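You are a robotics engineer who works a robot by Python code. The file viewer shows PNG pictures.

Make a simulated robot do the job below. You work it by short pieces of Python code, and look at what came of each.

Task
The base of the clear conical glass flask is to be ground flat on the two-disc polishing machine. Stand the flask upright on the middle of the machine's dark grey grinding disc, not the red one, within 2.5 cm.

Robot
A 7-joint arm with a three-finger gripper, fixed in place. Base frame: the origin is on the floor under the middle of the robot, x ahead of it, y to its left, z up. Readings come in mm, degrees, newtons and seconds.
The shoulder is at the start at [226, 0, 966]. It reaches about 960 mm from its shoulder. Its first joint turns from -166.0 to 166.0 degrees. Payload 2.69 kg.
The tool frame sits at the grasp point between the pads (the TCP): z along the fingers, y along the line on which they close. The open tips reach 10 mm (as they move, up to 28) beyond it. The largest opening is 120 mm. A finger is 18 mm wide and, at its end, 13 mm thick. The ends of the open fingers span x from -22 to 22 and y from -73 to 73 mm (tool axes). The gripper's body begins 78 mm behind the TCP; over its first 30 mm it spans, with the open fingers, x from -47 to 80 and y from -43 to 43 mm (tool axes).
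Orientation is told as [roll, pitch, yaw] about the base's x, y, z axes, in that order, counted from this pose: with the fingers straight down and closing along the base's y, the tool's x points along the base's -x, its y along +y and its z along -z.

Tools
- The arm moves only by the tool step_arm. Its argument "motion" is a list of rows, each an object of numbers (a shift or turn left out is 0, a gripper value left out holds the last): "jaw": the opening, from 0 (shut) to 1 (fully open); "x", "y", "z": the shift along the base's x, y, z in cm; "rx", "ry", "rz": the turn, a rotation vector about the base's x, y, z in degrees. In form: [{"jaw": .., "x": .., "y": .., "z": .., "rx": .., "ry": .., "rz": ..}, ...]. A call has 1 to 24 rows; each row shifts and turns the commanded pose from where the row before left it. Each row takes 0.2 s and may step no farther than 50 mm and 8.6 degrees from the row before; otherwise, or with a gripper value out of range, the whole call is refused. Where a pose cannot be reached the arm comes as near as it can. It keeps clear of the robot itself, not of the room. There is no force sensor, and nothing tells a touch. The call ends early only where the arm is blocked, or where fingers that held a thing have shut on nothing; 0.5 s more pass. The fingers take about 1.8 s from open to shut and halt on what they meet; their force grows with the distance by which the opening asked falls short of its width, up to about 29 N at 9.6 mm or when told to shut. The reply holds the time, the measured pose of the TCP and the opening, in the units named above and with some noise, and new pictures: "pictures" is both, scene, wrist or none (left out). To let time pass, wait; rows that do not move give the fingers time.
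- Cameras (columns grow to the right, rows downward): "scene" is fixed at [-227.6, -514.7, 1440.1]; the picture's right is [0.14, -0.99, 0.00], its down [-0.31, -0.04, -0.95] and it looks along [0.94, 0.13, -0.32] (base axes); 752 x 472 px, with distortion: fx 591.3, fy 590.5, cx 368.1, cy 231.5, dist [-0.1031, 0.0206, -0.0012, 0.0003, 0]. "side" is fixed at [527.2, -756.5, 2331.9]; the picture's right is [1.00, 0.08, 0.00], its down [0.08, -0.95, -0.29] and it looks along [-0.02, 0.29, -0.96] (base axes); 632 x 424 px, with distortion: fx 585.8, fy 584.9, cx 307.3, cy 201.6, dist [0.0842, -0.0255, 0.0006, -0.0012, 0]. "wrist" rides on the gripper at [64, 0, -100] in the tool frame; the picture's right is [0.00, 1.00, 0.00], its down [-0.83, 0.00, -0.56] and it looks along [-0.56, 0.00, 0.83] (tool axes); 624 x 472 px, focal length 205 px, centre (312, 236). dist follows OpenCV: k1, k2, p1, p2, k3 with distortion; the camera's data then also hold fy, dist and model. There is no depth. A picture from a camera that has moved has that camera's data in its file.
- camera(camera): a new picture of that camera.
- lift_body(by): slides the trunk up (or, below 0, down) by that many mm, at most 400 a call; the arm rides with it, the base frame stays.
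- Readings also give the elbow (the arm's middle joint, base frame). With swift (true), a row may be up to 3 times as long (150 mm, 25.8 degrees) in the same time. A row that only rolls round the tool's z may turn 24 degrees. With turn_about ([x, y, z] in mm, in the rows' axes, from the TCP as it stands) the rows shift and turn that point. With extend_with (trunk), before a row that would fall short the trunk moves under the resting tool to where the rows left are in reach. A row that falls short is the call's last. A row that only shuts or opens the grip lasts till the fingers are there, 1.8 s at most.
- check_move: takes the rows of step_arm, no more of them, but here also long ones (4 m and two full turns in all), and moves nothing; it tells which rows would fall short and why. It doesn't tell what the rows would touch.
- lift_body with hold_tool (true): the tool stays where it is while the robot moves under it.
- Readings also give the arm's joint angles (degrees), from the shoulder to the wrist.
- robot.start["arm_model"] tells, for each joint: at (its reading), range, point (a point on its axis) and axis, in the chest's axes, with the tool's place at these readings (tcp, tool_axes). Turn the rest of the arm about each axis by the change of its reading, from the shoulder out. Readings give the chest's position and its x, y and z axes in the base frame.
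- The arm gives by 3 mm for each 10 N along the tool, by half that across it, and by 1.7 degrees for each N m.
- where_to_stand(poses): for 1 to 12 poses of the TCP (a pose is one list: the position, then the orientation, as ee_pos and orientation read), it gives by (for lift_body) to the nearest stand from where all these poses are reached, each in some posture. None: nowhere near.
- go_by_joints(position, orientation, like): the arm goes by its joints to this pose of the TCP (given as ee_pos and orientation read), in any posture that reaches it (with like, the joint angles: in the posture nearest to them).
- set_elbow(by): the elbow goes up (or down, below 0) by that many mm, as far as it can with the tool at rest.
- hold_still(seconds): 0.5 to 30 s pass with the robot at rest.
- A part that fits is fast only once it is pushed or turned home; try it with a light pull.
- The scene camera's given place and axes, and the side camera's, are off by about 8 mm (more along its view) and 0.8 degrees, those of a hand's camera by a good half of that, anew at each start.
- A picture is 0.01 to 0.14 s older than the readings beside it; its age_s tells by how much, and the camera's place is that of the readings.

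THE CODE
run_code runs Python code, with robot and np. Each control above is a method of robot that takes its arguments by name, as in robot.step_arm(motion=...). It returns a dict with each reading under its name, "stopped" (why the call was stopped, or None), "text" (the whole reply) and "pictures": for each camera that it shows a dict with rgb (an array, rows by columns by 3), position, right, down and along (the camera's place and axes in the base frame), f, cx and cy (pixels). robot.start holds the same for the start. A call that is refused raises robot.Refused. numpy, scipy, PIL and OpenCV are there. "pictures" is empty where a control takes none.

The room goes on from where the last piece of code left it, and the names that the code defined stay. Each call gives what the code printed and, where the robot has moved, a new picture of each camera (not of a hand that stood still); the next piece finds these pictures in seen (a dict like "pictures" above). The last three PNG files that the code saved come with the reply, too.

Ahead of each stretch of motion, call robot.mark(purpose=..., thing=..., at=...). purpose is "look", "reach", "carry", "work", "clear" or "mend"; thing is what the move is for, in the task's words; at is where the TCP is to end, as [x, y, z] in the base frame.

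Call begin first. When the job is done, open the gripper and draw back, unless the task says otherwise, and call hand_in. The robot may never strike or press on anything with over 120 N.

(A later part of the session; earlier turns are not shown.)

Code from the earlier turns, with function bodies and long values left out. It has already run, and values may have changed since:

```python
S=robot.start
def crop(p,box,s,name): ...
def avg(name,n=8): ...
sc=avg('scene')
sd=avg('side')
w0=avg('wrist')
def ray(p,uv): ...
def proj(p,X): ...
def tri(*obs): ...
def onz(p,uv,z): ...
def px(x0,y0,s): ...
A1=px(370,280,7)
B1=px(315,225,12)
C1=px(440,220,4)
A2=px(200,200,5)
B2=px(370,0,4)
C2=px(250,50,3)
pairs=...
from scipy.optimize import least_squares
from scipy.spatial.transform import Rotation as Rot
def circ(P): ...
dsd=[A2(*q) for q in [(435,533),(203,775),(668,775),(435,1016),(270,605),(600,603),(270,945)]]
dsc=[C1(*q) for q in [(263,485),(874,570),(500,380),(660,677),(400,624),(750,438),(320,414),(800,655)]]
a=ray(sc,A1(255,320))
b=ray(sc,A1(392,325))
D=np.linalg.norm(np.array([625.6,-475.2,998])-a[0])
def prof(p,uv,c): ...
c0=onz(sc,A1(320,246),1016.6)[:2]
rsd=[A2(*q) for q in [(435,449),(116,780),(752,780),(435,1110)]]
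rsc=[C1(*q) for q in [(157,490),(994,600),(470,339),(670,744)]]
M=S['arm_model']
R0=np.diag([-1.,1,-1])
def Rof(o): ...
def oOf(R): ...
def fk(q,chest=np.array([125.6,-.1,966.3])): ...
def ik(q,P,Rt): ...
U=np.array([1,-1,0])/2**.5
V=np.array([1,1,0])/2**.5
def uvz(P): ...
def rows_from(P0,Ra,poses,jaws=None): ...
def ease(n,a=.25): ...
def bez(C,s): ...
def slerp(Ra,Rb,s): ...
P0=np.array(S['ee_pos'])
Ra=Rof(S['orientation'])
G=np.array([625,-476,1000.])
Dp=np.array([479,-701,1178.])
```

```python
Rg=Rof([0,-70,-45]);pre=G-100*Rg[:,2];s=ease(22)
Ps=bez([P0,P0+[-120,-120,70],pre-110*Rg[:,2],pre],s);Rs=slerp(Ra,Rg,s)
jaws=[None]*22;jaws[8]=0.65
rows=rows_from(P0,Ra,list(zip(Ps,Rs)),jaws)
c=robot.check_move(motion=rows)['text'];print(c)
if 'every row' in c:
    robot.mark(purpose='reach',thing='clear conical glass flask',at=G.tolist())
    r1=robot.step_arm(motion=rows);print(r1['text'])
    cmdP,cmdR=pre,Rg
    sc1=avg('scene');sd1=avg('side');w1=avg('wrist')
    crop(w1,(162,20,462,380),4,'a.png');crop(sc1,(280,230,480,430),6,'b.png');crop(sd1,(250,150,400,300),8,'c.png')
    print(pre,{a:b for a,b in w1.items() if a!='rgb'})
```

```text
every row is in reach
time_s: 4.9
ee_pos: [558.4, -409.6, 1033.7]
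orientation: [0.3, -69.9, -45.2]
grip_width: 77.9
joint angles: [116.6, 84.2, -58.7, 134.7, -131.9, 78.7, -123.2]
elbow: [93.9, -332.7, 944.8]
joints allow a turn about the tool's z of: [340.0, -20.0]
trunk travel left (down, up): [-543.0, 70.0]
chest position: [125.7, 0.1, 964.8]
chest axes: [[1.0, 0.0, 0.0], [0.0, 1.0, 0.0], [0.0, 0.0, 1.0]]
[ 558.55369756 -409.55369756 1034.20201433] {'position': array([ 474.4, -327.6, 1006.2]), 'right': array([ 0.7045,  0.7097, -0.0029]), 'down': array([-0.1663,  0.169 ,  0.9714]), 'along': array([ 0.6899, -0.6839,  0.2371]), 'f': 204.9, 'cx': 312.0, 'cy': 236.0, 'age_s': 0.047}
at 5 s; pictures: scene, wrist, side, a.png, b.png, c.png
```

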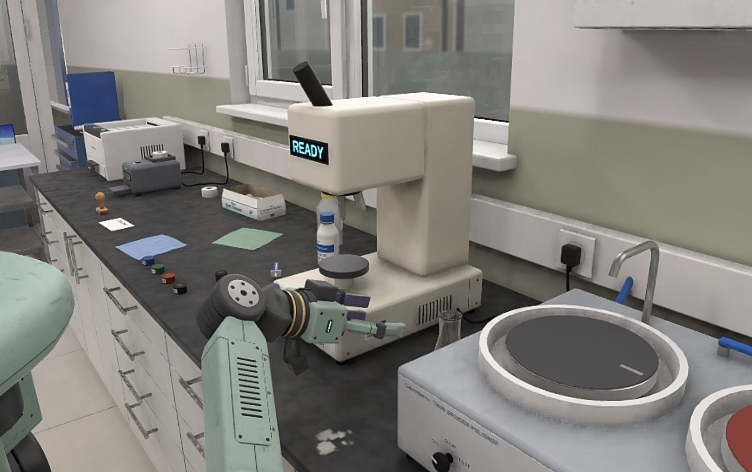

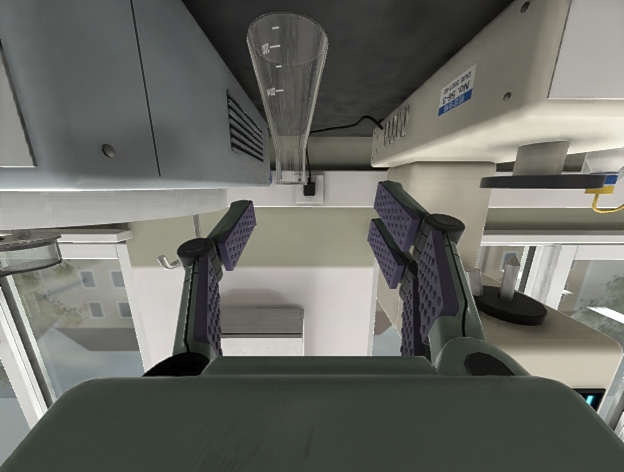

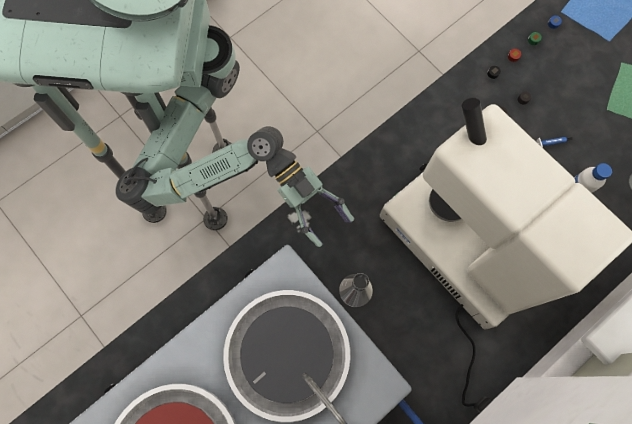

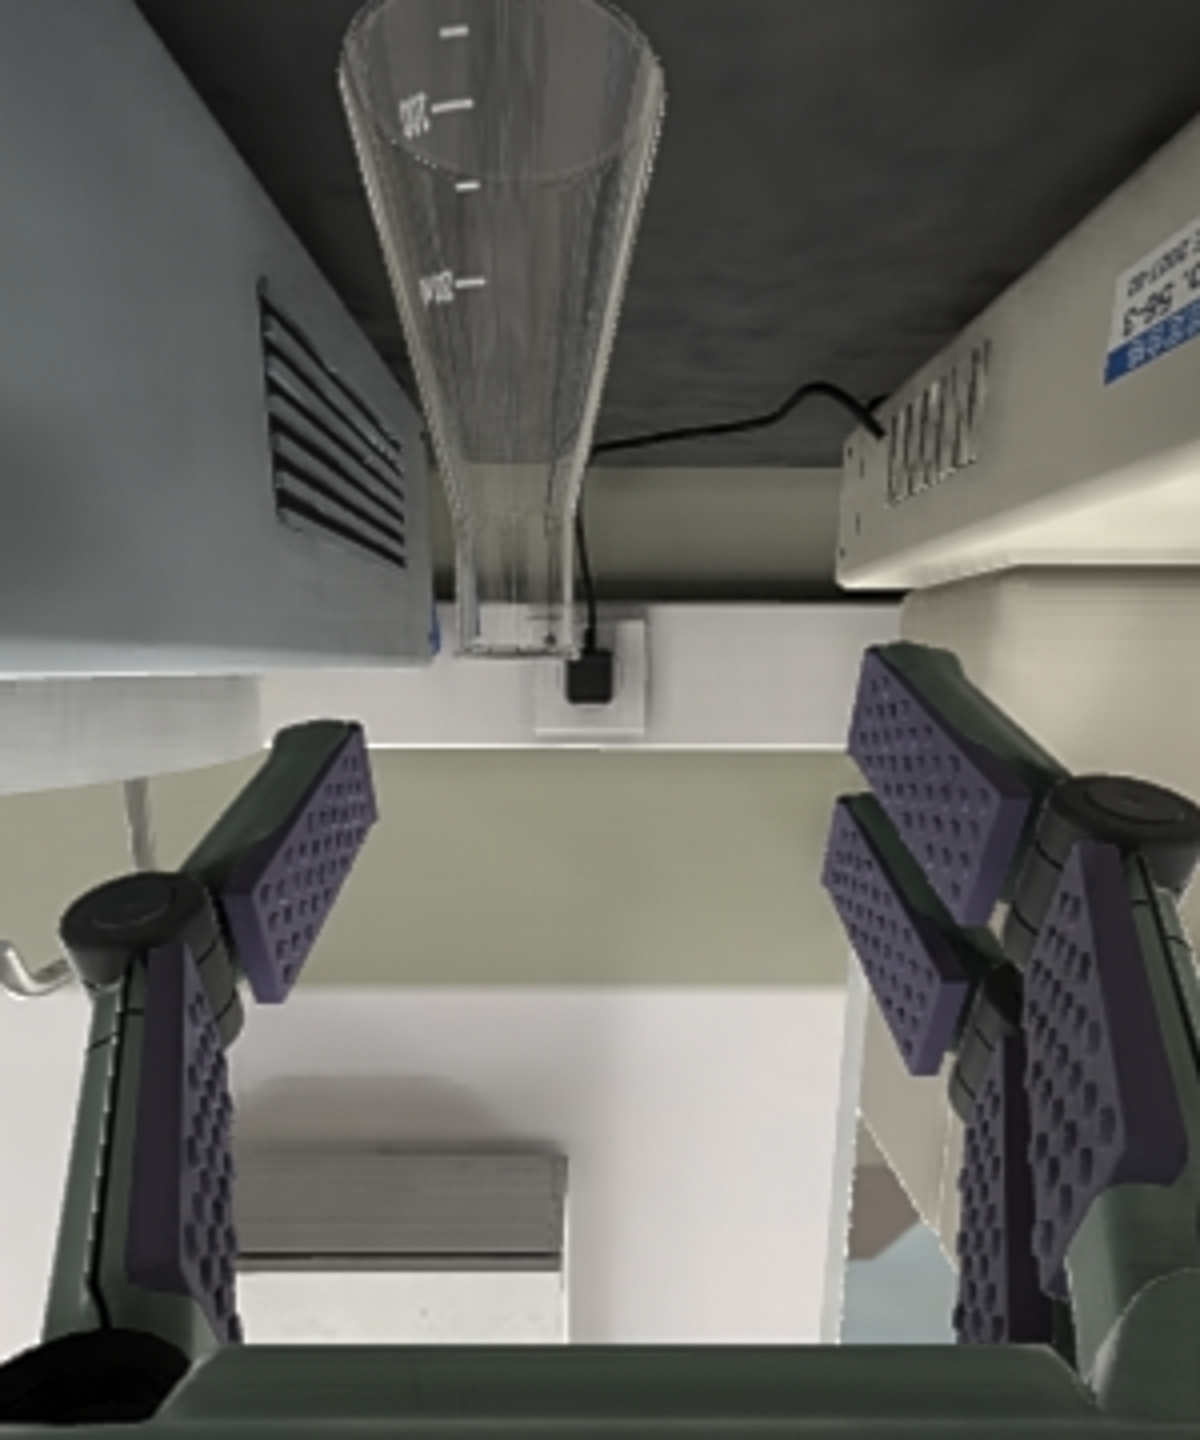

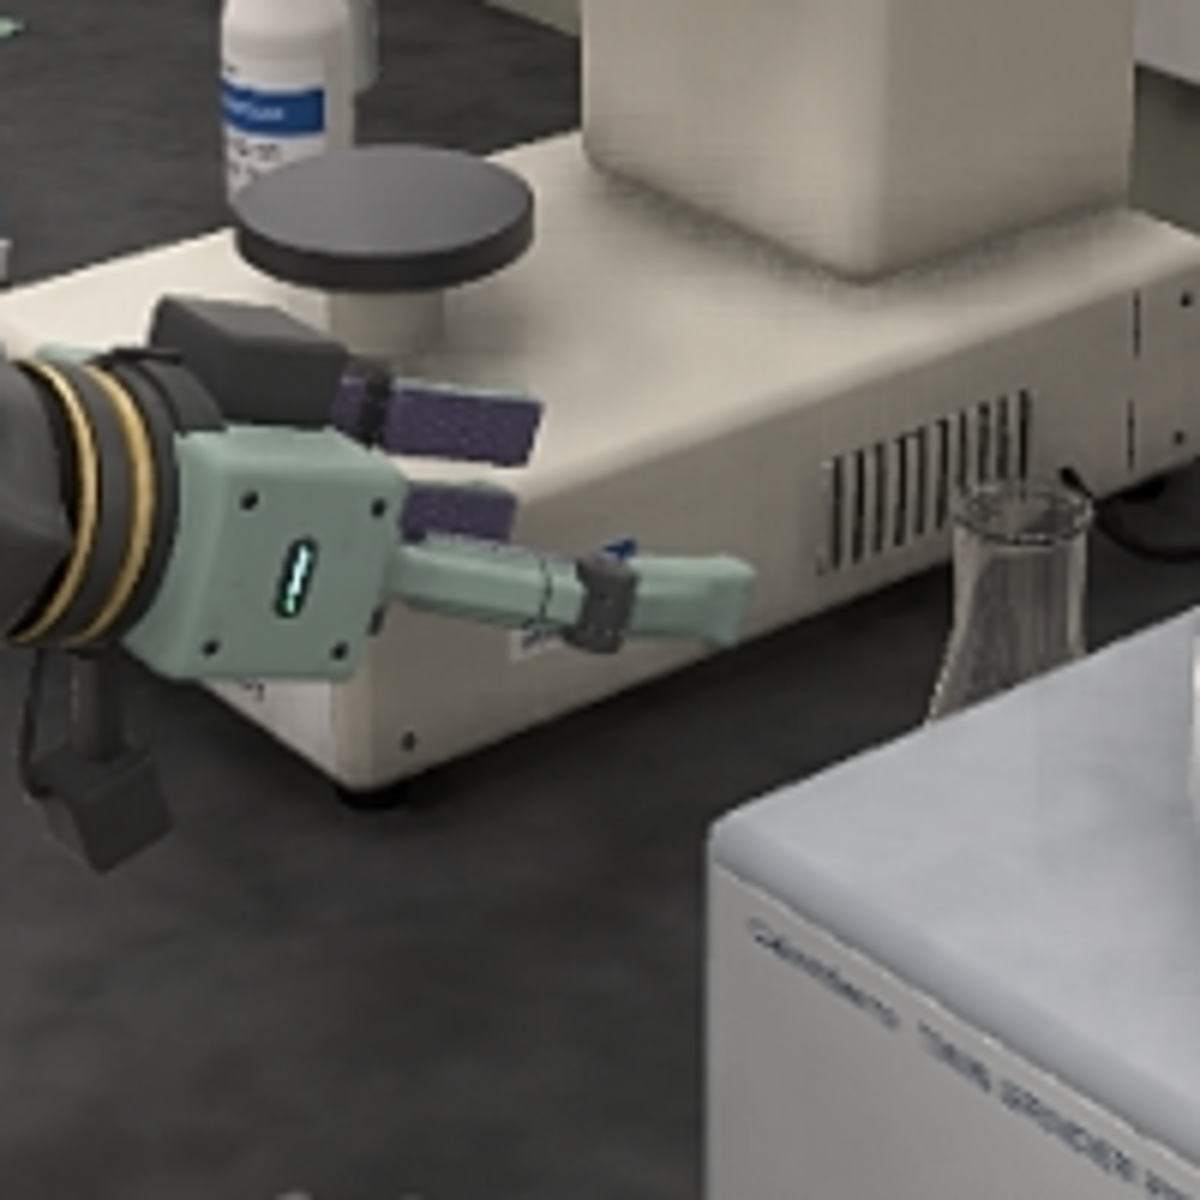

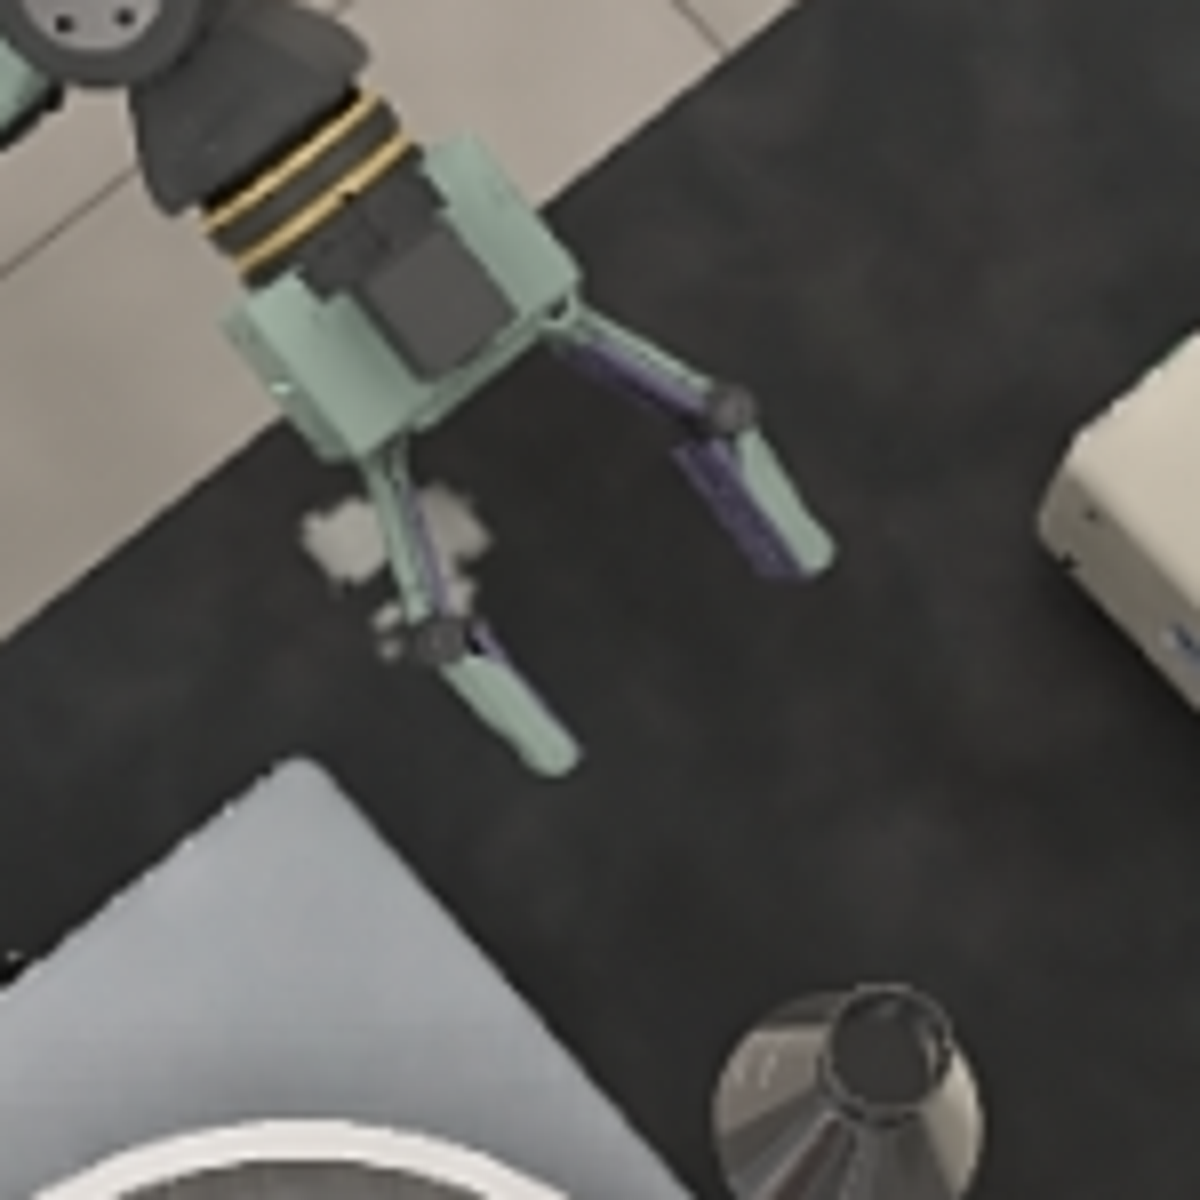

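```python
sc1b=avg('scene');sd1b=avg('side');w1b=avg('wrist')
print(np.abs(sd1b['rgb'][260:320,330:390].astype(int)-sd1['rgb'][260:320,330:390]).max(),np.abs(w1b['rgb'][:200,230:350].astype(int)-w1['rgb'][:200,230:350]).max())
crop(w1b,(220,0,360,200),7,'a.png');crop(sc1b,(420,295,480,355),16,'b.png');crop(sd1b,(325,260,385,320),16,'c.png')
```

```text
2 3
at 5 s; pictures: a.png, b.png, c.png
```

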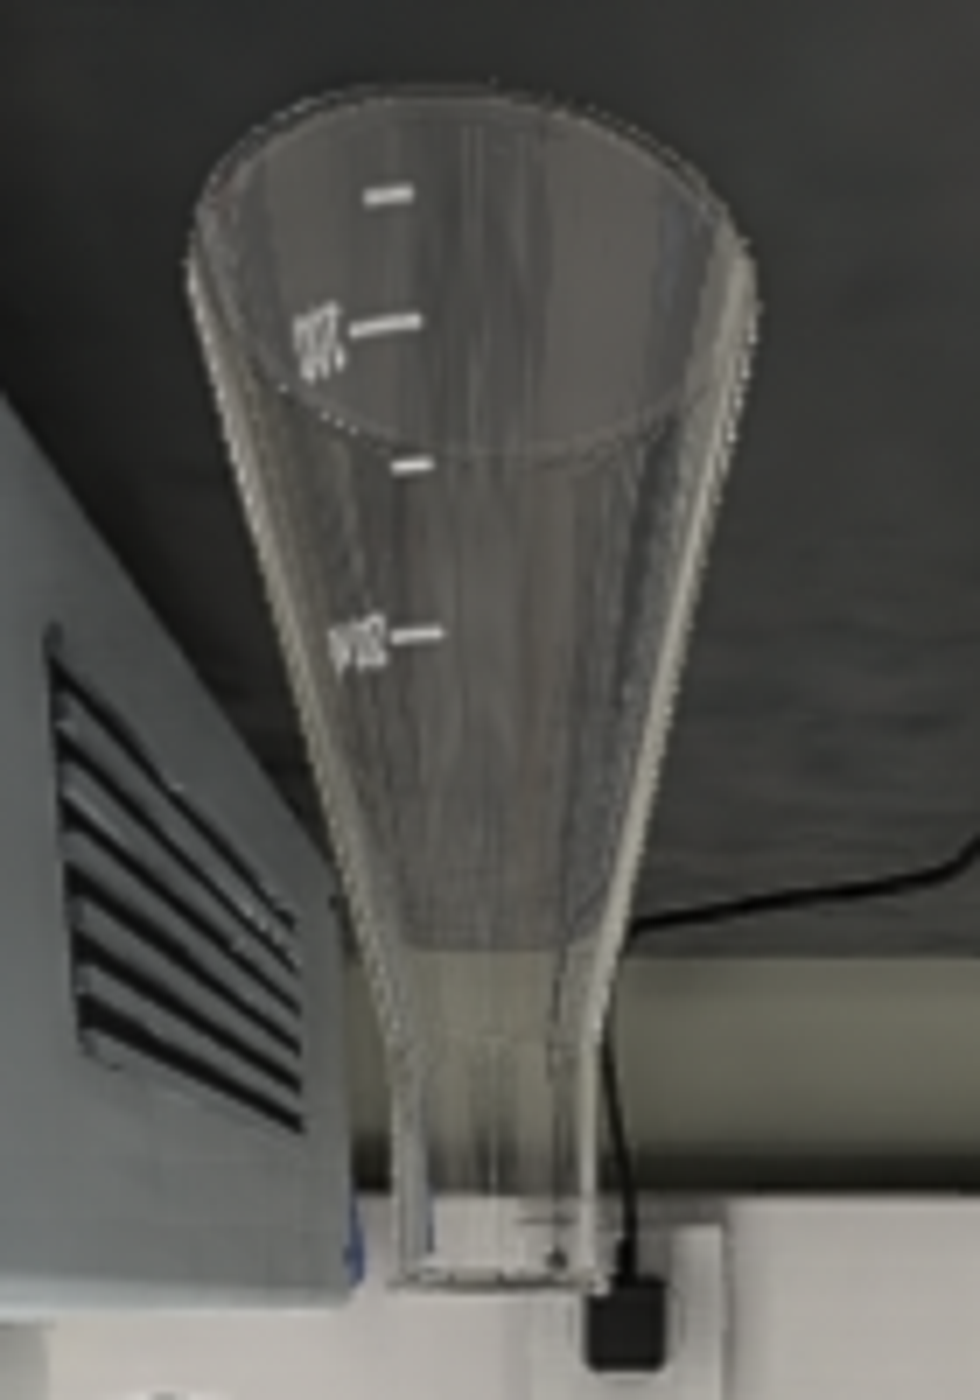

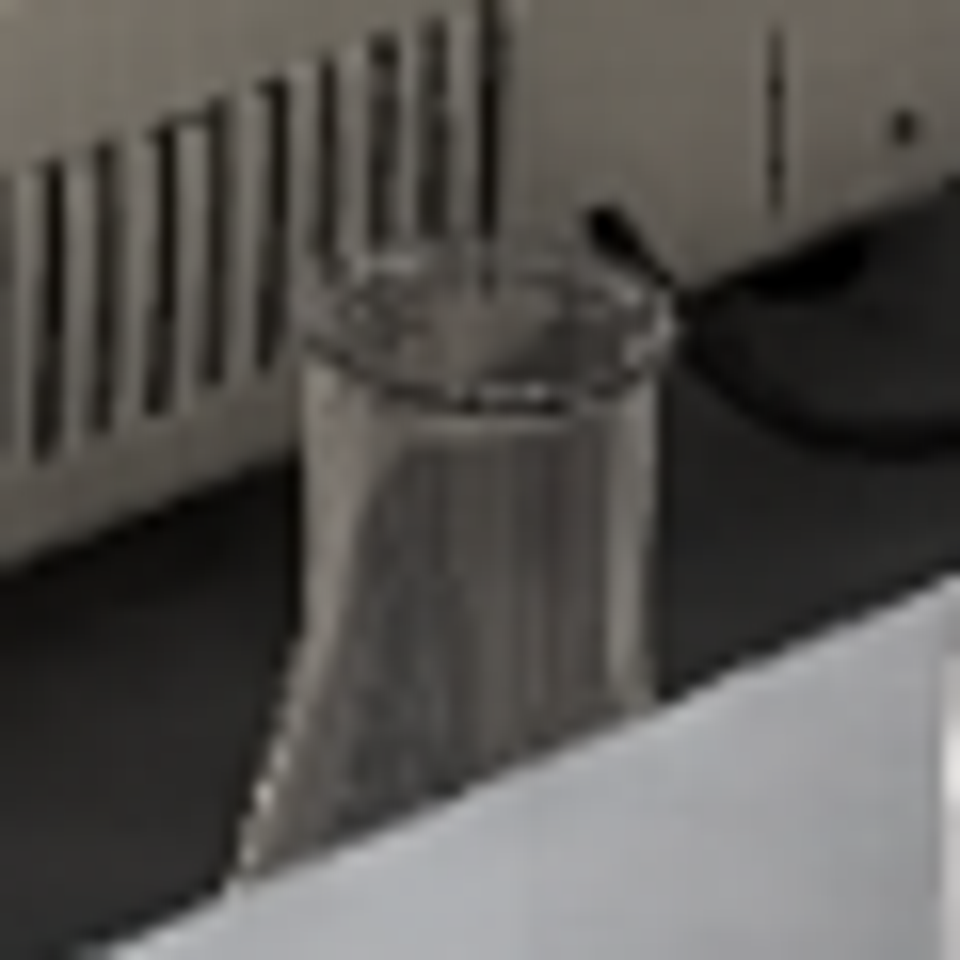

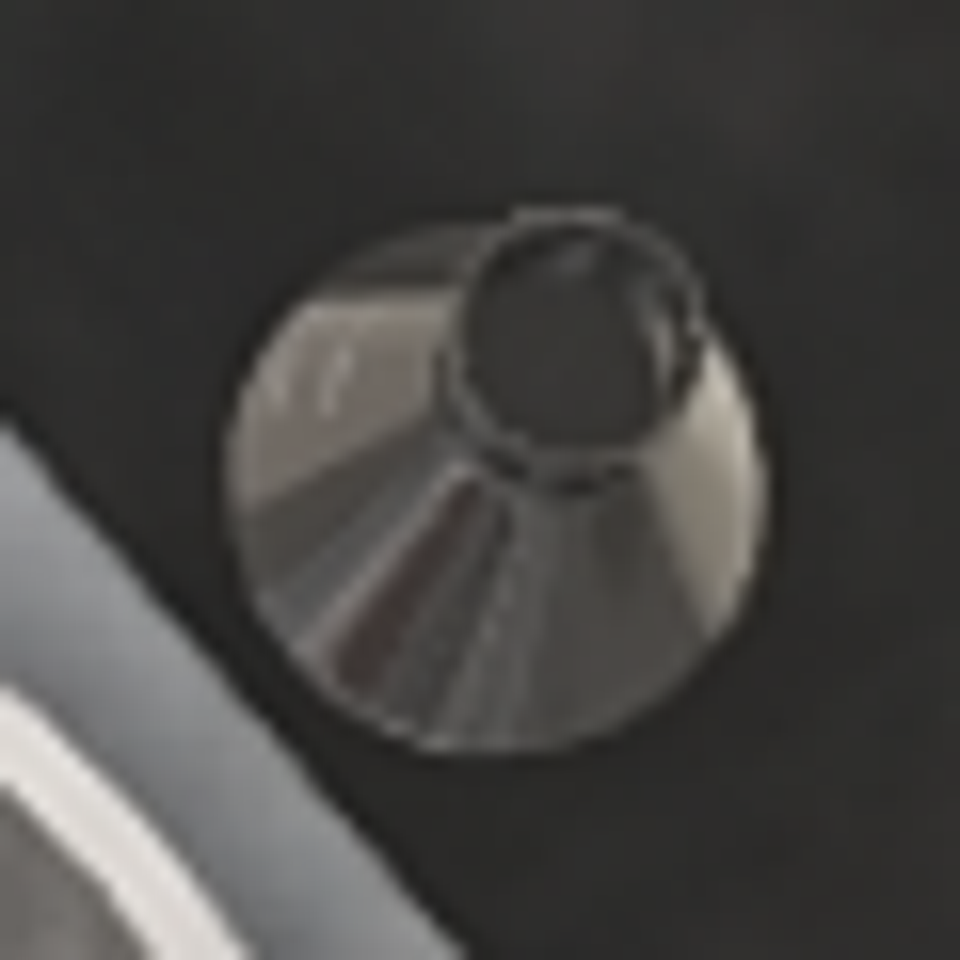

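```python
WA=px(220,0,7);SB=px(420,295,16);DC=px(325,260,16)
W3=px(162,20,4);S3=px(280,230,6);D3=px(250,150,8)
m_w=WA(498,1280);m_s=SB(485,322);m_d=DC(577,337)
for o in ([(sc,m_s),(sd,m_d)],[(w1,m_w),(sd,m_d)],[(w1,m_w),(sc,m_s)],[(w1,m_w),(sc,m_s),(sd,m_d)]):
    X,r=tri(*o);print(X.round(1),uvz(X),r)
P1=np.array(r1['ee_pos']);R1=Rof(r1['orientation'])
def tool(X): return (Rg.T@(X-pre)).round(1)
print('single tip top',tool(tri((sc,S3(742,562)),(sd,D3(566,768)))[0]))
print('single knuckle top',tool(tri((sc,S3(608,566)),(sd,D3(440,637)))[0]))
print('upper tip top',tool(tri((sc,S3(535,395)),(sd,D3(826,565)))[0]))
print('led',tool(tri((sc,S3(297,577)),(sd,D3(281,388)))[0]))
print('screws',tri((sc,C2(292,831)),(sd,B2(66,857)),(w1,(507,96))),tri((sc,C2(294,911)),(sd,B2(54,880)),(w1,(524.5,6))))
print(proj(w1,[[686.5,-352.4,955.1],[685.7,-352.8,902.2]]))
# pad corners in the wrist camera, on the planes y=+-39
for nm,q,y in [('s tip +x',(357,726),-39),('s tip -x',(378,815),-39),('s back +x',(247,893),-39),('s back -x',(283,1001),-39),('lo tip +x',(868,650),39),('lo tip -x',(847,750),39),('lo back +x',(1003,797),39),('lo back -x',(958,922),39),('up tip +x',(838,800),39),('up tip -x',(823,880),39),('up back +x',(942,982),39),('up back -x',(912,1073),39)]:
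    o,d=ray(w1,W3(*q));o=Rg.T@(o-pre);d=Rg.T@d;print(nm,(o+d*(y-o[1])/d[1]).round(1))
print(tool(w1['position']),Rg.T@w1['along'])
```

```text
[ 629.1 -530.4 1018. ] [ 820.   70. 1018.] [array([-0.2, -1.8, -0.3]), array([0.2, 1.8, 0.3])]
[ 633.2 -526.8 1001.4] [ 820.   75. 1001.] [array([-3. , -2.5, -0.7]), array([3. , 2.5, 0.7])]
[ 644.6 -530.4 1005.9] [ 831.   81. 1006.] [array([2. , 1.5, 4. ]), array([-2. , -1.5, -4. ])]
[ 635.3 -528.4 1007.5] [ 823.   76. 1008.] [array([-2.5, -2.2,  5.5]), array([-3.1,  0.3, -6.3]), array([5.6, 1.9, 0.8])]
single tip top [-19.3 -56.7  14.1]
single knuckle top [-18.8 -62.9 -36.3]
upper tip top [-30.1  34.5  15.9]
led [  -9.1  -53.9 -117.3]
screws (array([ 689.34720648, -349.0128244 ,  947.729825  ]), [array([-2.8,  1.9, -4.6]), array([1.9, 1.5, 0.7]), array([ 0.8, -3.4,  3.9])]) (array([ 687.71434737, -349.58118432,  896.136047  ]), [array([-2.5,  2.2, -3.5]), array([1.2, 1.6, 0.6]), array([ 1.2, -3.8,  2.9])])
[[490.8754133  115.23088194]
 [506.42373695  28.03158911]]
s tip +x [ 13.9 -39.   16.9]
s tip -x [ -3.7 -39.   19.8]
s back +x [ 15.5 -39.  -29.7]
s back -x [ -1.  -39.  -28.6]
lo tip +x [25.2 39.  19.9]
lo tip -x [ 8.1 39.  21. ]
lo back +x [ 26.8  39.  -28.7]
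lo back -x [ 10.1  39.  -27.5]
up tip +x [-1.1 39.  20.8]
up tip -x [-17.6  39.   20.9]
up back +x [  1.6  39.  -28.1]
up back -x [-14.4  39.  -27.7]
[  66.5   -1.6 -100.8] [-0.55504746  0.00424264  0.83174633]
at 5 s; pictures: none, as the robot has not moved
```

```python
crop(w0,(140,170,540,370),4,'a.png')
crop(w1,(340,0,624,220),5,'b.png')
crop(sc1,(100,215,300,305),7,'c.png')
```

```text
at 5 s; pictures: a.png, b.png, c.png
```

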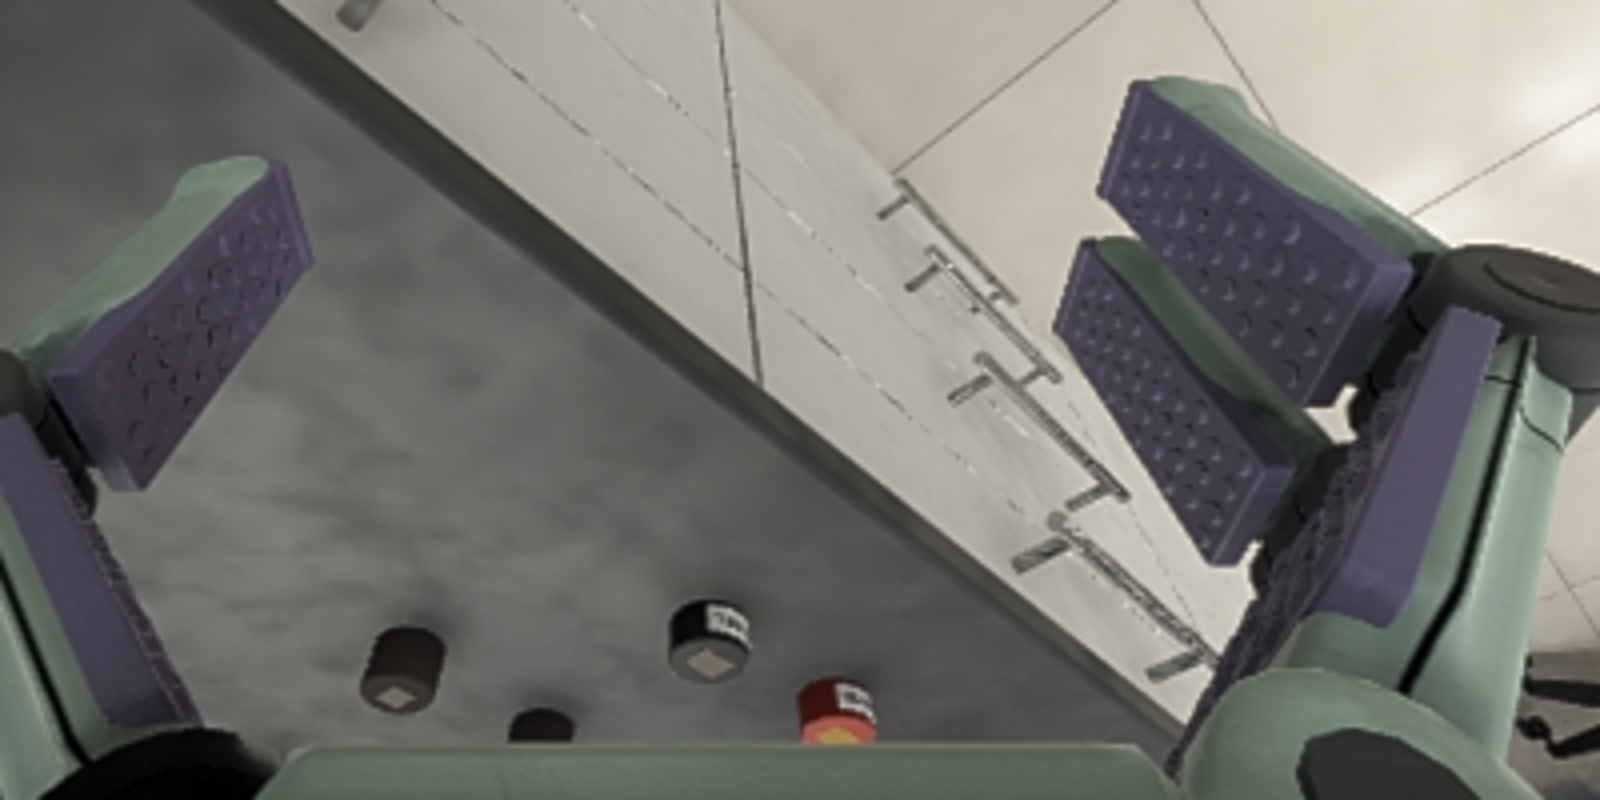

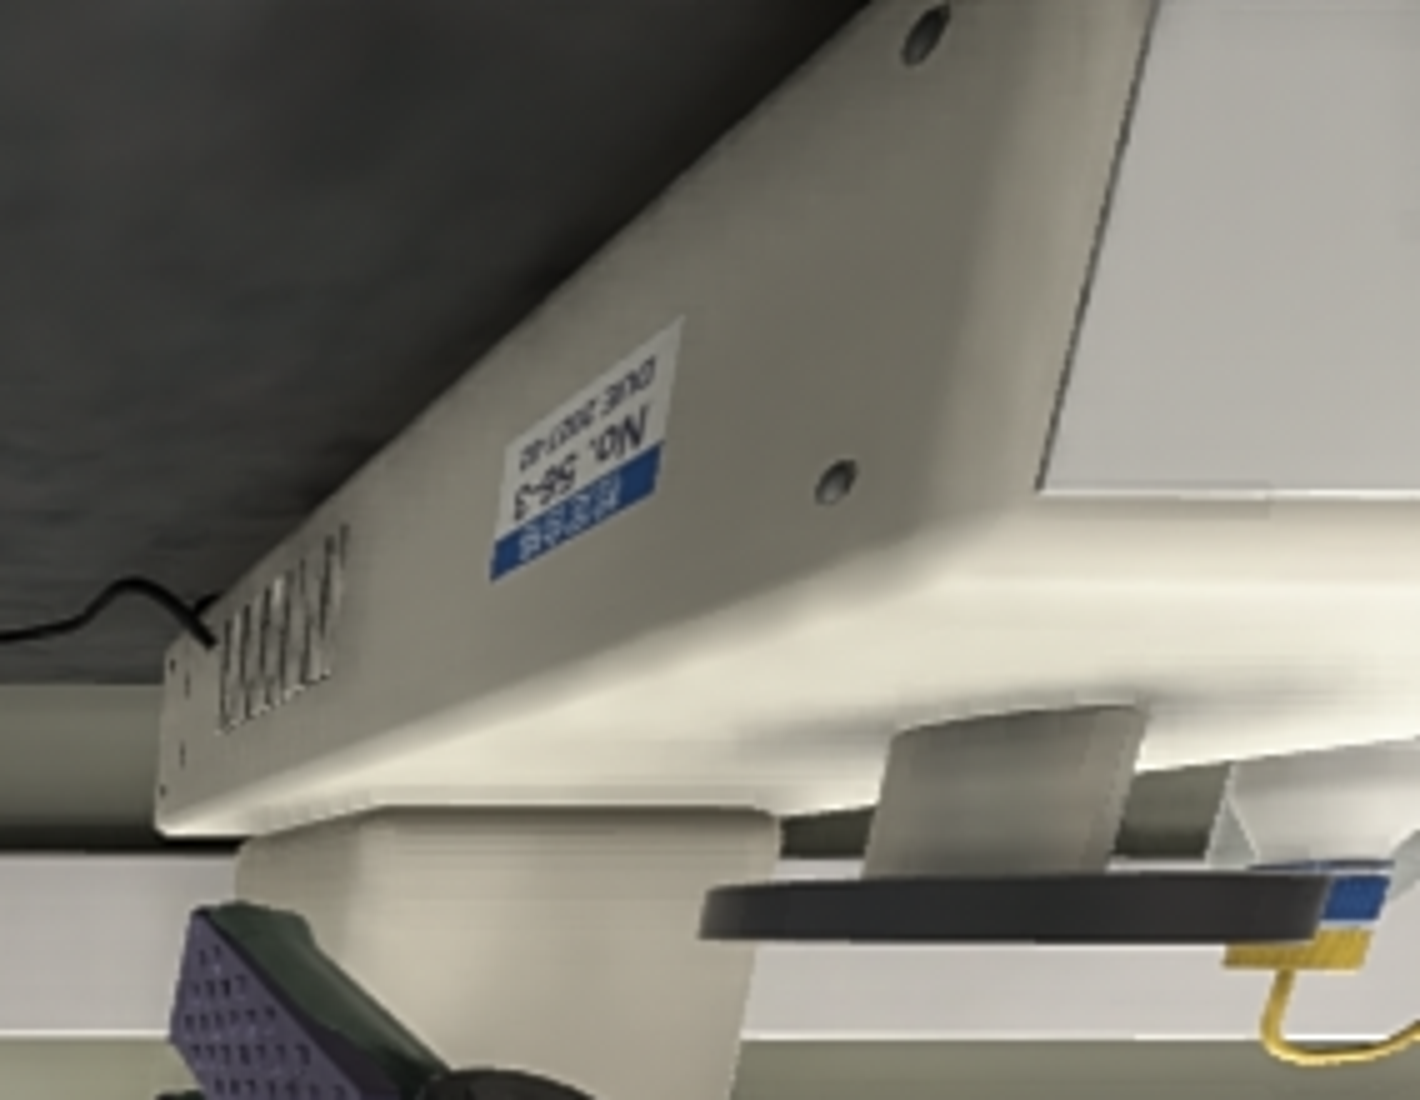

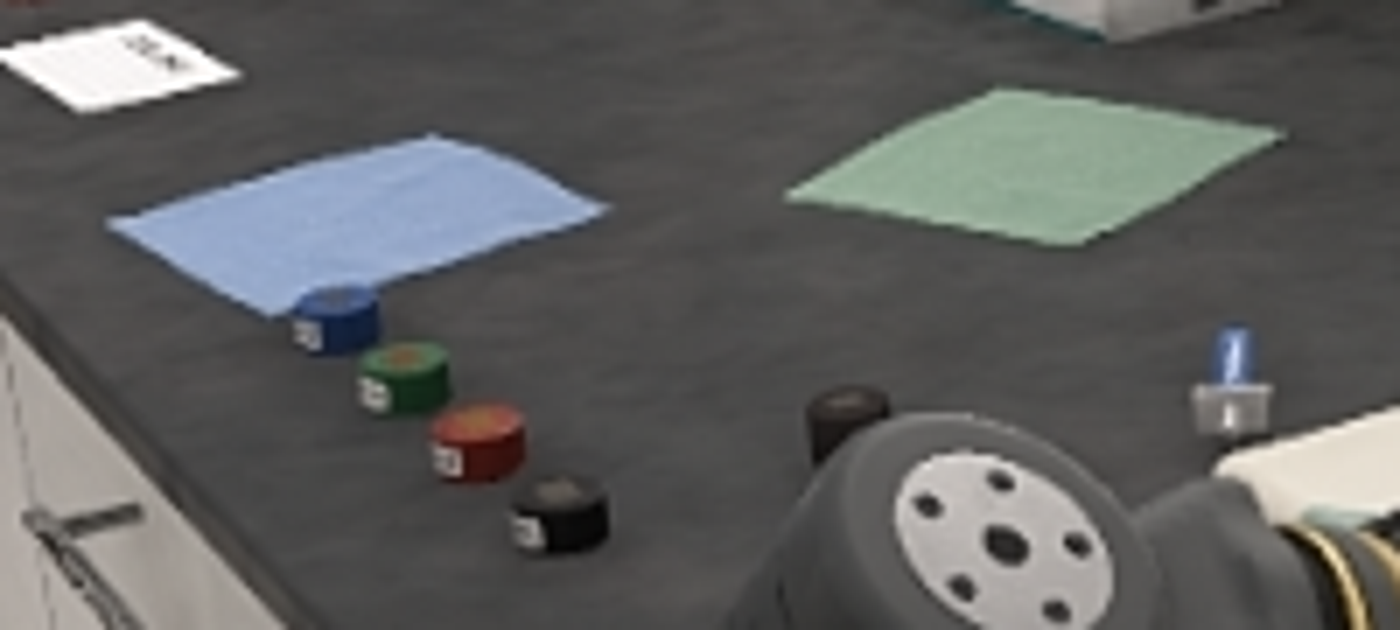

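```python
W0=px(140,170,4);W1=px(340,0,5);S4=px(100,215,7);S0=px(60,140,5);D0=px(180,0,4)
an=np.radians(33.8);Wax=np.array([[0,1,0],[-np.cos(an),0,-np.sin(an)],[-np.sin(an),0,np.cos(an)]]);Wp=np.array([64,0,-100.])
TP={0:(np.array([742.3,101.2,959.6]),Ra),1:(pre+[0,0,-.3],Rg)}
obs=[]
for k,(a,b) in pairs.items():
    sg=1.2 if k.startswith(('head','col','corner','tap')) else .5
    obs+=[(k,'sc',a,sg),(k,'sd',b,sg)]
obs+=[('mouth2','sc',m_s,.5),('mouth2','sd',m_d,.5),('mouth2',1,m_w,.7),
('screw_up',1,W1(836,482),1),('screw_low',1,W1(925,35),1),('screw_back',1,W1(163,792),1),
('screw_bl',1,W1(172,665),1),('screw_bl','sc',SB(905,128),.5),
('label',1,W1(491,582),1),('label','sc',C2(408,809),.6),('label','sd',B2(161,966),.8),
('black',0,W0(709,661),1),('black','sc',S4(560,492),.5),('black','sd',B2(499,283),.5),
('brown',0,W0(396,697),1),('brown','sc',S4(848,399),.5),('brown','sd',B2(622,386),.6),
('red','sc',S4(478,418),.5),('red','sd',B2(582,214),.5),('green','sc',S4(404,356),.5),('green','sd',B2(663,147),.5),('blue','sc',S4(336,298),.5),('blue','sd',B2(744,81),.5),
('cl1','sc',S4(612,208),.7),('cl1','sd',B2(960,165),.7),('cl2','sc',S4(783,197),.7),('cl2','sd',B2(1005,251),.7),('cl3','sc',S4(1078,246),.7),('cl3','sd',B2(947,437),.7)]
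# gripper features: g=[ztip1,padlen,halfw,ledz,ledy,ztip0,scr_x,scr_z1,scr_z2,ypad_off]
def gobs(g):
    zt,L,h,lz,ly,z0,sx,s1,s2,yo=g;o=[]
    for pose,F,y,z,Q in ((1,W3,39+yo,zt,[(357,726),(378,815),(247,893),(283,1001),(868,650),(847,750),(1003,797),(958,922),(838,800),(823,880),(942,982),(912,1073)]),
                     (0,W0,60+yo,z0,[(284,163),(314,261),(82,373),(140,490),(1131,84),(1096,192),(1378,268),(1303,405),(1082,243),(1053,328),(1262,466),(1208,565)])):
        i=0
        for xc,yy in ((0,-y),(13,y),(-13,y)):
            for zz in (z,z-L):
                for sx_ in (1,-1):
                    o.append((pose,[xc+sx_*h,yy,zz],pose,F(*Q[i]),1.5));i+=1
    o+=[(1,[0,ly,lz],'sc',S3(297,577),.5),(1,[0,ly,lz],'sd',D3(281,388),.5),(0,[0,ly,lz],'sc',S0(396,524),.5),(0,[0,ly,lz],'sd',D0(955,172),.5)]
    o+=[(1,[-13-h,39+yo,zt],'sc',S3(542,402),.7),(1,[-13+h,39+yo,zt],'sc',S3(529,467),.7),(1,[13-h,39+yo,zt],'sc',S3(519,495),.7)]
    o+=[(1,[-9,-45.5,zt-2],'sd',D3(564,765),1),(1,[-22,45.5,zt-2],'sd',D3(824,562),1),(0,[0,-70,z0],'sd',D0(917,305),1.2)]
    return o
names=sorted({o[0] for o in obs})
def cams(x):
    C={}
    for k,p,d in (('sc',sc,x[:6]),('sd',sd,x[6:12])):
        q=dict(p);R=Rot.from_rotvec(d[3:],degrees=True).as_matrix();q['position']=p['position']+d[:3]
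        for a in ('right','down','along'):q[a]=R@p[a]
        C[k]=q
    for k,(P,R) in TP.items(): C[k]=wcam(x,P,R)
    return C
def wcam(x,P,R):
    Q=R@Rot.from_rotvec(x[15:18],degrees=True).as_matrix()
    return dict(position=P+R@(Wp+x[12:15]),right=Q@Wax[0],down=Q@Wax[1],along=Q@Wax[2],f=204.9,cx=311.5,cy=235.5)
g0=np.array([21,47,8.5,-110,-43,10,0,0,0,0.]);gs=np.array([3,4,.5,10,1.5,1,1,1,1,.7])
C=cams(np.zeros(18))
X0=np.array([tri(*[(C[o[1]],o[2]) for o in obs if o[0]==n])[0] for n in names])
def res(x):
    C=cams(x);g=x[18:28];X=dict(zip(names,x[28:].reshape(-1,3)));r=[x[:18]/np.r_[[7]*3,[.55]*3,[7]*3,[.55]*3,[3.5]*3,[.35]*3],(g-g0)/gs]
    for n,c,uv,sg in obs:r.append((proj(C[c],X[n])[0]-uv)/sg)
    for pose,t,c,uv,sg in gobs(g):r.append((proj(C[c],TP[pose][0]+TP[pose][1]@t)[0]-uv)/sg)
    z=lambda n:X[n][2]
    r.append([(z('screw_up')-z('screw_back'))/.3,(z('screw_low')-z('screw_bl'))/.3,(z('mouth')-z('mouth2'))/.3,(z('cl1')-z('stain1')-2)/2,(z('cl3')-z('stain_dot')-2)/2,(z('cl2')-z('stain_dot2')-2)/2])
    r.append((X['screw_up']-X['screw_low'])[:2]/.3);r.append((X['screw_back']-X['screw_bl'])[:2]/.3)
    return np.concatenate(r)
sol=least_squares(res,np.r_[np.zeros(18),g0,X0.ravel()],loss='soft_l1',f_scale=2);xs=sol.x
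print(xs[:18].round(2).reshape(3,6),xs[18:28].round(1),np.sqrt(np.mean(sol.fun**2)),np.abs(sol.fun).max())
XX=dict(zip(names,xs[28:].reshape(-1,3)));C=cams(xs)
for n in ('mouth','mouth2','mark_in','mark_out','tap_tip','corner_front','corner_back','stain1','stain_dot','stain_dot2','cl1','cl3'):print(n,XX[n].round(1),uvz(XX[n]))
for z in (1043,1046,1049): print(z,circ([onz(C['sd'],q,z) for q in dsd])[:2],circ([onz(C['sc'],q,z) for q in dsc])[:2])
c=XX['mouth2'][:2]
for a,b in [((387,1283),(610,1285)),((393,1240),(598,1240)),((390,1120),(599,1120)),((387,1040),(603,1040)),((364,950),(625,950)),((291,700),(678,700)),((186,270),(760,310))]:print(prof(C[1],WA(*a),c),prof(C[1],WA(*b),c))
for z in (864,868,872): print(z,circ([onz(C[1],WA(*q),z) for q in [(420,86),(280,115),(200,200),(600,115),(720,205)]])[:2],circ([onz(C[1],WA(*q),z) for q in [(430,100),(285,388),(500,458),(660,425),(700,200),(222,190)]])[:2])
```

```text
[[-3.65  0.85 -6.77  0.69 -0.05 -0.29]
 [ 5.36  3.13 -0.97 -0.01 -0.2  -0.05]
 [-0.95 -2.17  0.1  -0.28  0.19 -0.49]] [  23.3   47.6    8.5 -110.   -43.5    9.5   -0.    -0.    -0.     1.4] 2.428403082235396 31.269651977605122
mouth [ 636.2 -471.5 1004.6] [ 783.  116. 1005.]
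mouth2 [ 640.3 -527.3 1004.7] [ 826.   80. 1005.]
mark_in [ 446.6 -742.9 1038.8] [ 841. -210. 1039.]
mark_out [ 425.  -763.6 1039.8] [ 840. -239. 1040.]
tap_tip [ 529.2 -741.3 1128.2] [ 898. -150. 1128.]
corner_front [ 466.  -458.6 1008.4] [ 654.    5. 1008.]
corner_back [ 757.3 -749.7 1009.8] [1066.    5. 1010.]
stain1 [ 468.8 -351.3  862.3] [580.  83. 862.]
stain_dot [ 510.6 -379.7  862.6] [630.  93. 863.]
stain_dot2 [ 484.2 -386.4  862.5] [616.  69. 862.]
cl1 [1304.4  231.4  864.4] [ 759. 1086.  864.]
cl3 [1284.7   21.1  863.9] [893. 923. 864.]
1043 (array([ 488.9, -700. ]), np.float64(98.2)) (array([ 480.1, -698.1]), np.float64(97.8))
1046 (array([ 489. , -700.1]), np.float64(98.0)) (array([ 474.6, -696.7]), np.float64(97.0))
1049 (array([ 489.1, -700.3]), np.float64(97.7)) (array([ 469.2, -695.3]), np.float64(96.3))
(np.float64(19.0), np.float64(1005.5)) (np.float64(19.3), np.float64(1005.5))
(np.float64(17.7), np.float64(998.4)) (np.float64(17.3), np.float64(998.0))
(np.float64(17.6), np.float64(979.1)) (np.float64(17.4), np.float64(978.5))
(np.float64(17.6), np.float64(966.7)) (np.float64(18.1), np.float64(965.9))
(np.float64(20.8), np.float64(953.2)) (np.float64(21.8), np.float64(952.1))
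(np.float64(30.5), np.float64(918.4)) (np.float64(30.0), np.float64(915.9))
(np.float64(42.5), np.float64(865.8)) (np.float64(41.6), np.float64(865.3))
864 (array([ 640.1, -528.1]), np.float64(41.5)) (array([ 640.1, -527.5]), np.float64(39.1))
868 (array([ 635.6, -522.6]), np.float64(40.4)) (array([ 635.6, -522.1]), np.float64(38.0))
872 (array([ 631. , -517.1]), np.float64(39.2)) (array([ 631. , -516.6]), np.float64(36.9))
at 5 s; pictures: none, as the robot has not moved
```

```python
def report(x):
    C=cams(x);X=dict(zip(names,x[28:].reshape(-1,3)))
    for n,c,uv,sg in obs:
        e=proj(C[c],X[n])[0]-uv
        if np.abs(e).max()>1.5*sg:print(n,c,e.round(1))
    for pose,t,c,uv,sg in gobs(x[18:28]):
        e=proj(C[c],TP[pose][0]+TP[pose][1]@t)[0]-uv
        if np.abs(e).max()>1.5*sg:print(pose,np.round(t),c,e.round(1))
report(xs)
```

```text
head_front_near sd [0.1 1.8]
brown 0 [31.3 19. ]
brown sd [-1.   0.4]
at 5 s; pictures: none, as the robot has not moved
```

```python
obs=[o for o in obs if not(o[0]=='brown' and o[1]==0)]
sol=least_squares(res,xs,loss='soft_l1',f_scale=2);xs=sol.x
print(xs[:18].round(2).reshape(3,6),xs[18:28].round(1),np.sqrt(np.mean(sol.fun**2)),np.abs(sol.fun).max())
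XX=dict(zip(names,xs[28:].reshape(-1,3)));C=cams(xs)
for n in ('mouth','mouth2','mark_in','mark_out','tap_tip','corner_front','corner_back','stain1','stain_dot','stain_dot2','cl1','cl3'):print(n,XX[n].round(1),uvz(XX[n]))
for z in (1036,1038,1040,1042): print(z,circ([onz(C['sd'],q,z) for q in dsd])[:2],circ([onz(C['sc'],q,z) for q in dsc])[:2],circ([onz(C['sd'],q,z) for q in rsd])[:2],circ([onz(C['sc'],q,z) for q in rsc])[:2])
c=XX['mouth2'][:2]
for a,b in [((387,1283),(610,1285)),((393,1240),(598,1240)),((390,1120),(599,1120)),((387,1040),(603,1040)),((364,950),(625,950)),((291,700),(678,700)),((186,270),(760,310))]:print(prof(C[1],WA(*a),c),prof(C[1],WA(*b),c))
for z in (862,864,866): print(z,circ([onz(C[1],WA(*q),z) for q in [(420,86),(280,115),(200,200),(600,115),(720,205)]])[:2],circ([onz(C[1],WA(*q),z) for q in [(430,100),(285,388),(500,458),(660,425),(700,200),(222,190)]])[:2])
print('knuckle',tool(tri((C['sc'],S3(608,566)),(C['sd'],D3(440,637)))[0]))
o,d=ray(C['sc'],S3(105,872));o=Rg.T@(o-pre);d=Rg.T@d;print('camera low corner',o+d*(-14-o[1])/d[1])
for q in [(690,222),(715,145),(845,85),(860,130),(822,410)]:
    o,d=ray(C['sc'],C1(*q));X=o+d*((XX['tap_tip']-o)@V)/(d@V);print('tap',uvz(X))
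```

```text
[[-4.25 -0.08 -7.03  0.72 -0.08 -0.25]
 [ 1.15  1.96 -0.45  0.03 -0.4  -0.05]
 [-1.14 -2.02  0.09 -0.31  0.35 -0.34]] [  23.5   47.6    8.5 -110.   -43.3    9.7   -0.     0.    -0.     1.4] 0.42473510608345905 1.9459955245518303
mouth [ 636.8 -471.5 1004.3] [ 784.  117. 1004.]
mouth2 [ 640.7 -527.4 1004.3] [ 826.   80. 1004.]
mark_in [ 446.8 -743.2 1038.6] [ 841. -210. 1039.]
mark_out [ 425.2 -763.9 1039.5] [ 841. -240. 1040.]
tap_tip [ 529.2 -741.6 1128.1] [ 899. -150. 1128.]
corner_front [ 466.3 -458.7 1008.1] [ 654.    5. 1008.]
corner_back [ 757.9 -749.9 1009.6] [1066.    6. 1010.]
stain1 [ 469.6 -351.1  861.5] [580.  84. 862.]
stain_dot [ 511.4 -379.6  861.9] [630.  93. 862.]
stain_dot2 [ 485.  -386.3  861.7] [616.  70. 862.]
cl1 [1307.7  234.1  863.8] [ 759. 1090.  864.]
cl3 [1287.8   23.1  863.3] [894. 927. 863.]
1036 (array([ 488.9, -700. ]), np.float64(98.7)) (array([ 492.7, -701.6]), np.float64(99.6)) (array([ 488.6, -699.9]), np.float64(135.1)) (array([ 493.9, -701.7]), np.float64(135.5))
1038 (array([ 489. , -700.1]), np.float64(98.6)) (array([ 489. , -700.6]), np.float64(99.1)) (array([ 488.7, -699.9]), np.float64(134.9)) (array([ 490.2, -700.8]), np.float64(134.8))
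1040 (array([ 489. , -700.2]), np.float64(98.4)) (array([ 485.4, -699.7]), np.float64(98.6)) (array([ 488.7, -700. ]), np.float64(134.7)) (array([ 486.5, -699.8]), np.float64(134.1))
1042 (array([ 489.1, -700.3]), np.float64(98.3)) (array([ 481.7, -698.8]), np.float64(98.1)) (array([ 488.8, -700.1]), np.float64(134.5)) (array([ 482.9, -698.9]), np.float64(133.4))
(np.float64(19.2), np.float64(1004.9)) (np.float64(19.2), np.float64(1005.0))
(np.float64(17.9), np.float64(997.8)) (np.float64(17.1), np.float64(997.5))
(np.float64(17.7), np.float64(978.5)) (np.float64(17.4), np.float64(977.9))
(np.float64(17.7), np.float64(966.0)) (np.float64(18.1), np.float64(965.3))
(np.float64(20.9), np.float64(952.5)) (np.float64(21.7), np.float64(951.5))
(np.float64(30.6), np.float64(917.6)) (np.float64(30.1), np.float64(915.2))
(np.float64(42.4), np.float64(864.7)) (np.float64(41.9), np.float64(864.5))
862 (array([ 641.9, -529.7]), np.float64(42.0)) (array([ 641.8, -528.9]), np.float64(39.4))
864 (array([ 639.6, -527. ]), np.float64(41.4)) (array([ 639.5, -526.2]), np.float64(38.8))
866 (array([ 637.4, -524.3]), np.float64(40.9)) (array([ 637.2, -523.5]), np.float64(38.3))
knuckle [ -9.3 -52.8 -28.4]
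camera low corner [  83.73792031  -14.         -118.07745663]
tap [ 899. -150. 1128.]
tap [ 909. -150. 1153.]
tap [ 997. -150. 1155.]
tap [1014. -150. 1134.]
tap [1019. -150. 1018.]
at 5 s; pictures: none, as the robot has not moved
```

```python
Rg2=Rof([0,-70,-55]);N=np.array([640.7,-527.4,986.]);G2=N-3*Rg2[:,2]
s=ease(9,.3)
Ps=bez([cmdP,G2-70*Rg2[:,2],G2],s);Rs=slerp(cmdR,Rg2,np.minimum(1,s/.65))
jaws=[.56]+[None]*8
poses=list(zip(Ps,Rs));rows=rows_from(cmdP,cmdR,poses,jaws)
Rd=Rof([0,-70,-60]);Dp=np.array([489,-700,1038.5+123.5])-3*Rd[:,2]
c=robot.check_move(motion=rows_from(cmdP,cmdR,poses+[(G2+[0,0,200],Rg2),((G2+Dp)/2+[0,0,135],Rd),(Dp+[0,0,35],Rd),(Dp,Rd),(Dp-130*Rd[:,2],Rd)]))['text'];print(c,G2)
if 'every row' in c:
    robot.mark(purpose='reach',thing='clear conical glass flask',at=G2.tolist())
    r2=robot.step_arm(motion=rows);print(r2['text'])
    cmdP,cmdR=G2,Rg2
    sc2=avg('scene');sd2=avg('side');w2=avg('wrist')
    crop(w2,(162,0,462,360),4,'a.png');crop(sc2,(340,260,500,400),7,'b.png');crop(sd2,(290,200,410,320),9,'c.png')
```

```text
every row is in reach [ 639.08304337 -525.09074661  987.02606043]
time_s: 7.1
ee_pos: [640.7, -524.7, 986.4]
orientation: [-0.2, -70.0, -54.9]
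grip_width: 67.6
joint angles: [103.5, 84.2, -70.4, 112.4, -148.9, 73.9, -119.3]
elbow: [173.2, -356.7, 940.0]
joints allow a turn about the tool's z of: [320.0, -70.0]
trunk travel left (down, up): [-543.0, 70.0]
chest position: [125.2, 0.1, 965.2]
chest axes: [[1.0, 0.0, 0.0], [0.0, 1.0, 0.0], [0.0, 0.0, 1.0]]
at 7 s; pictures: scene, wrist, side, a.png, b.png, c.png
```

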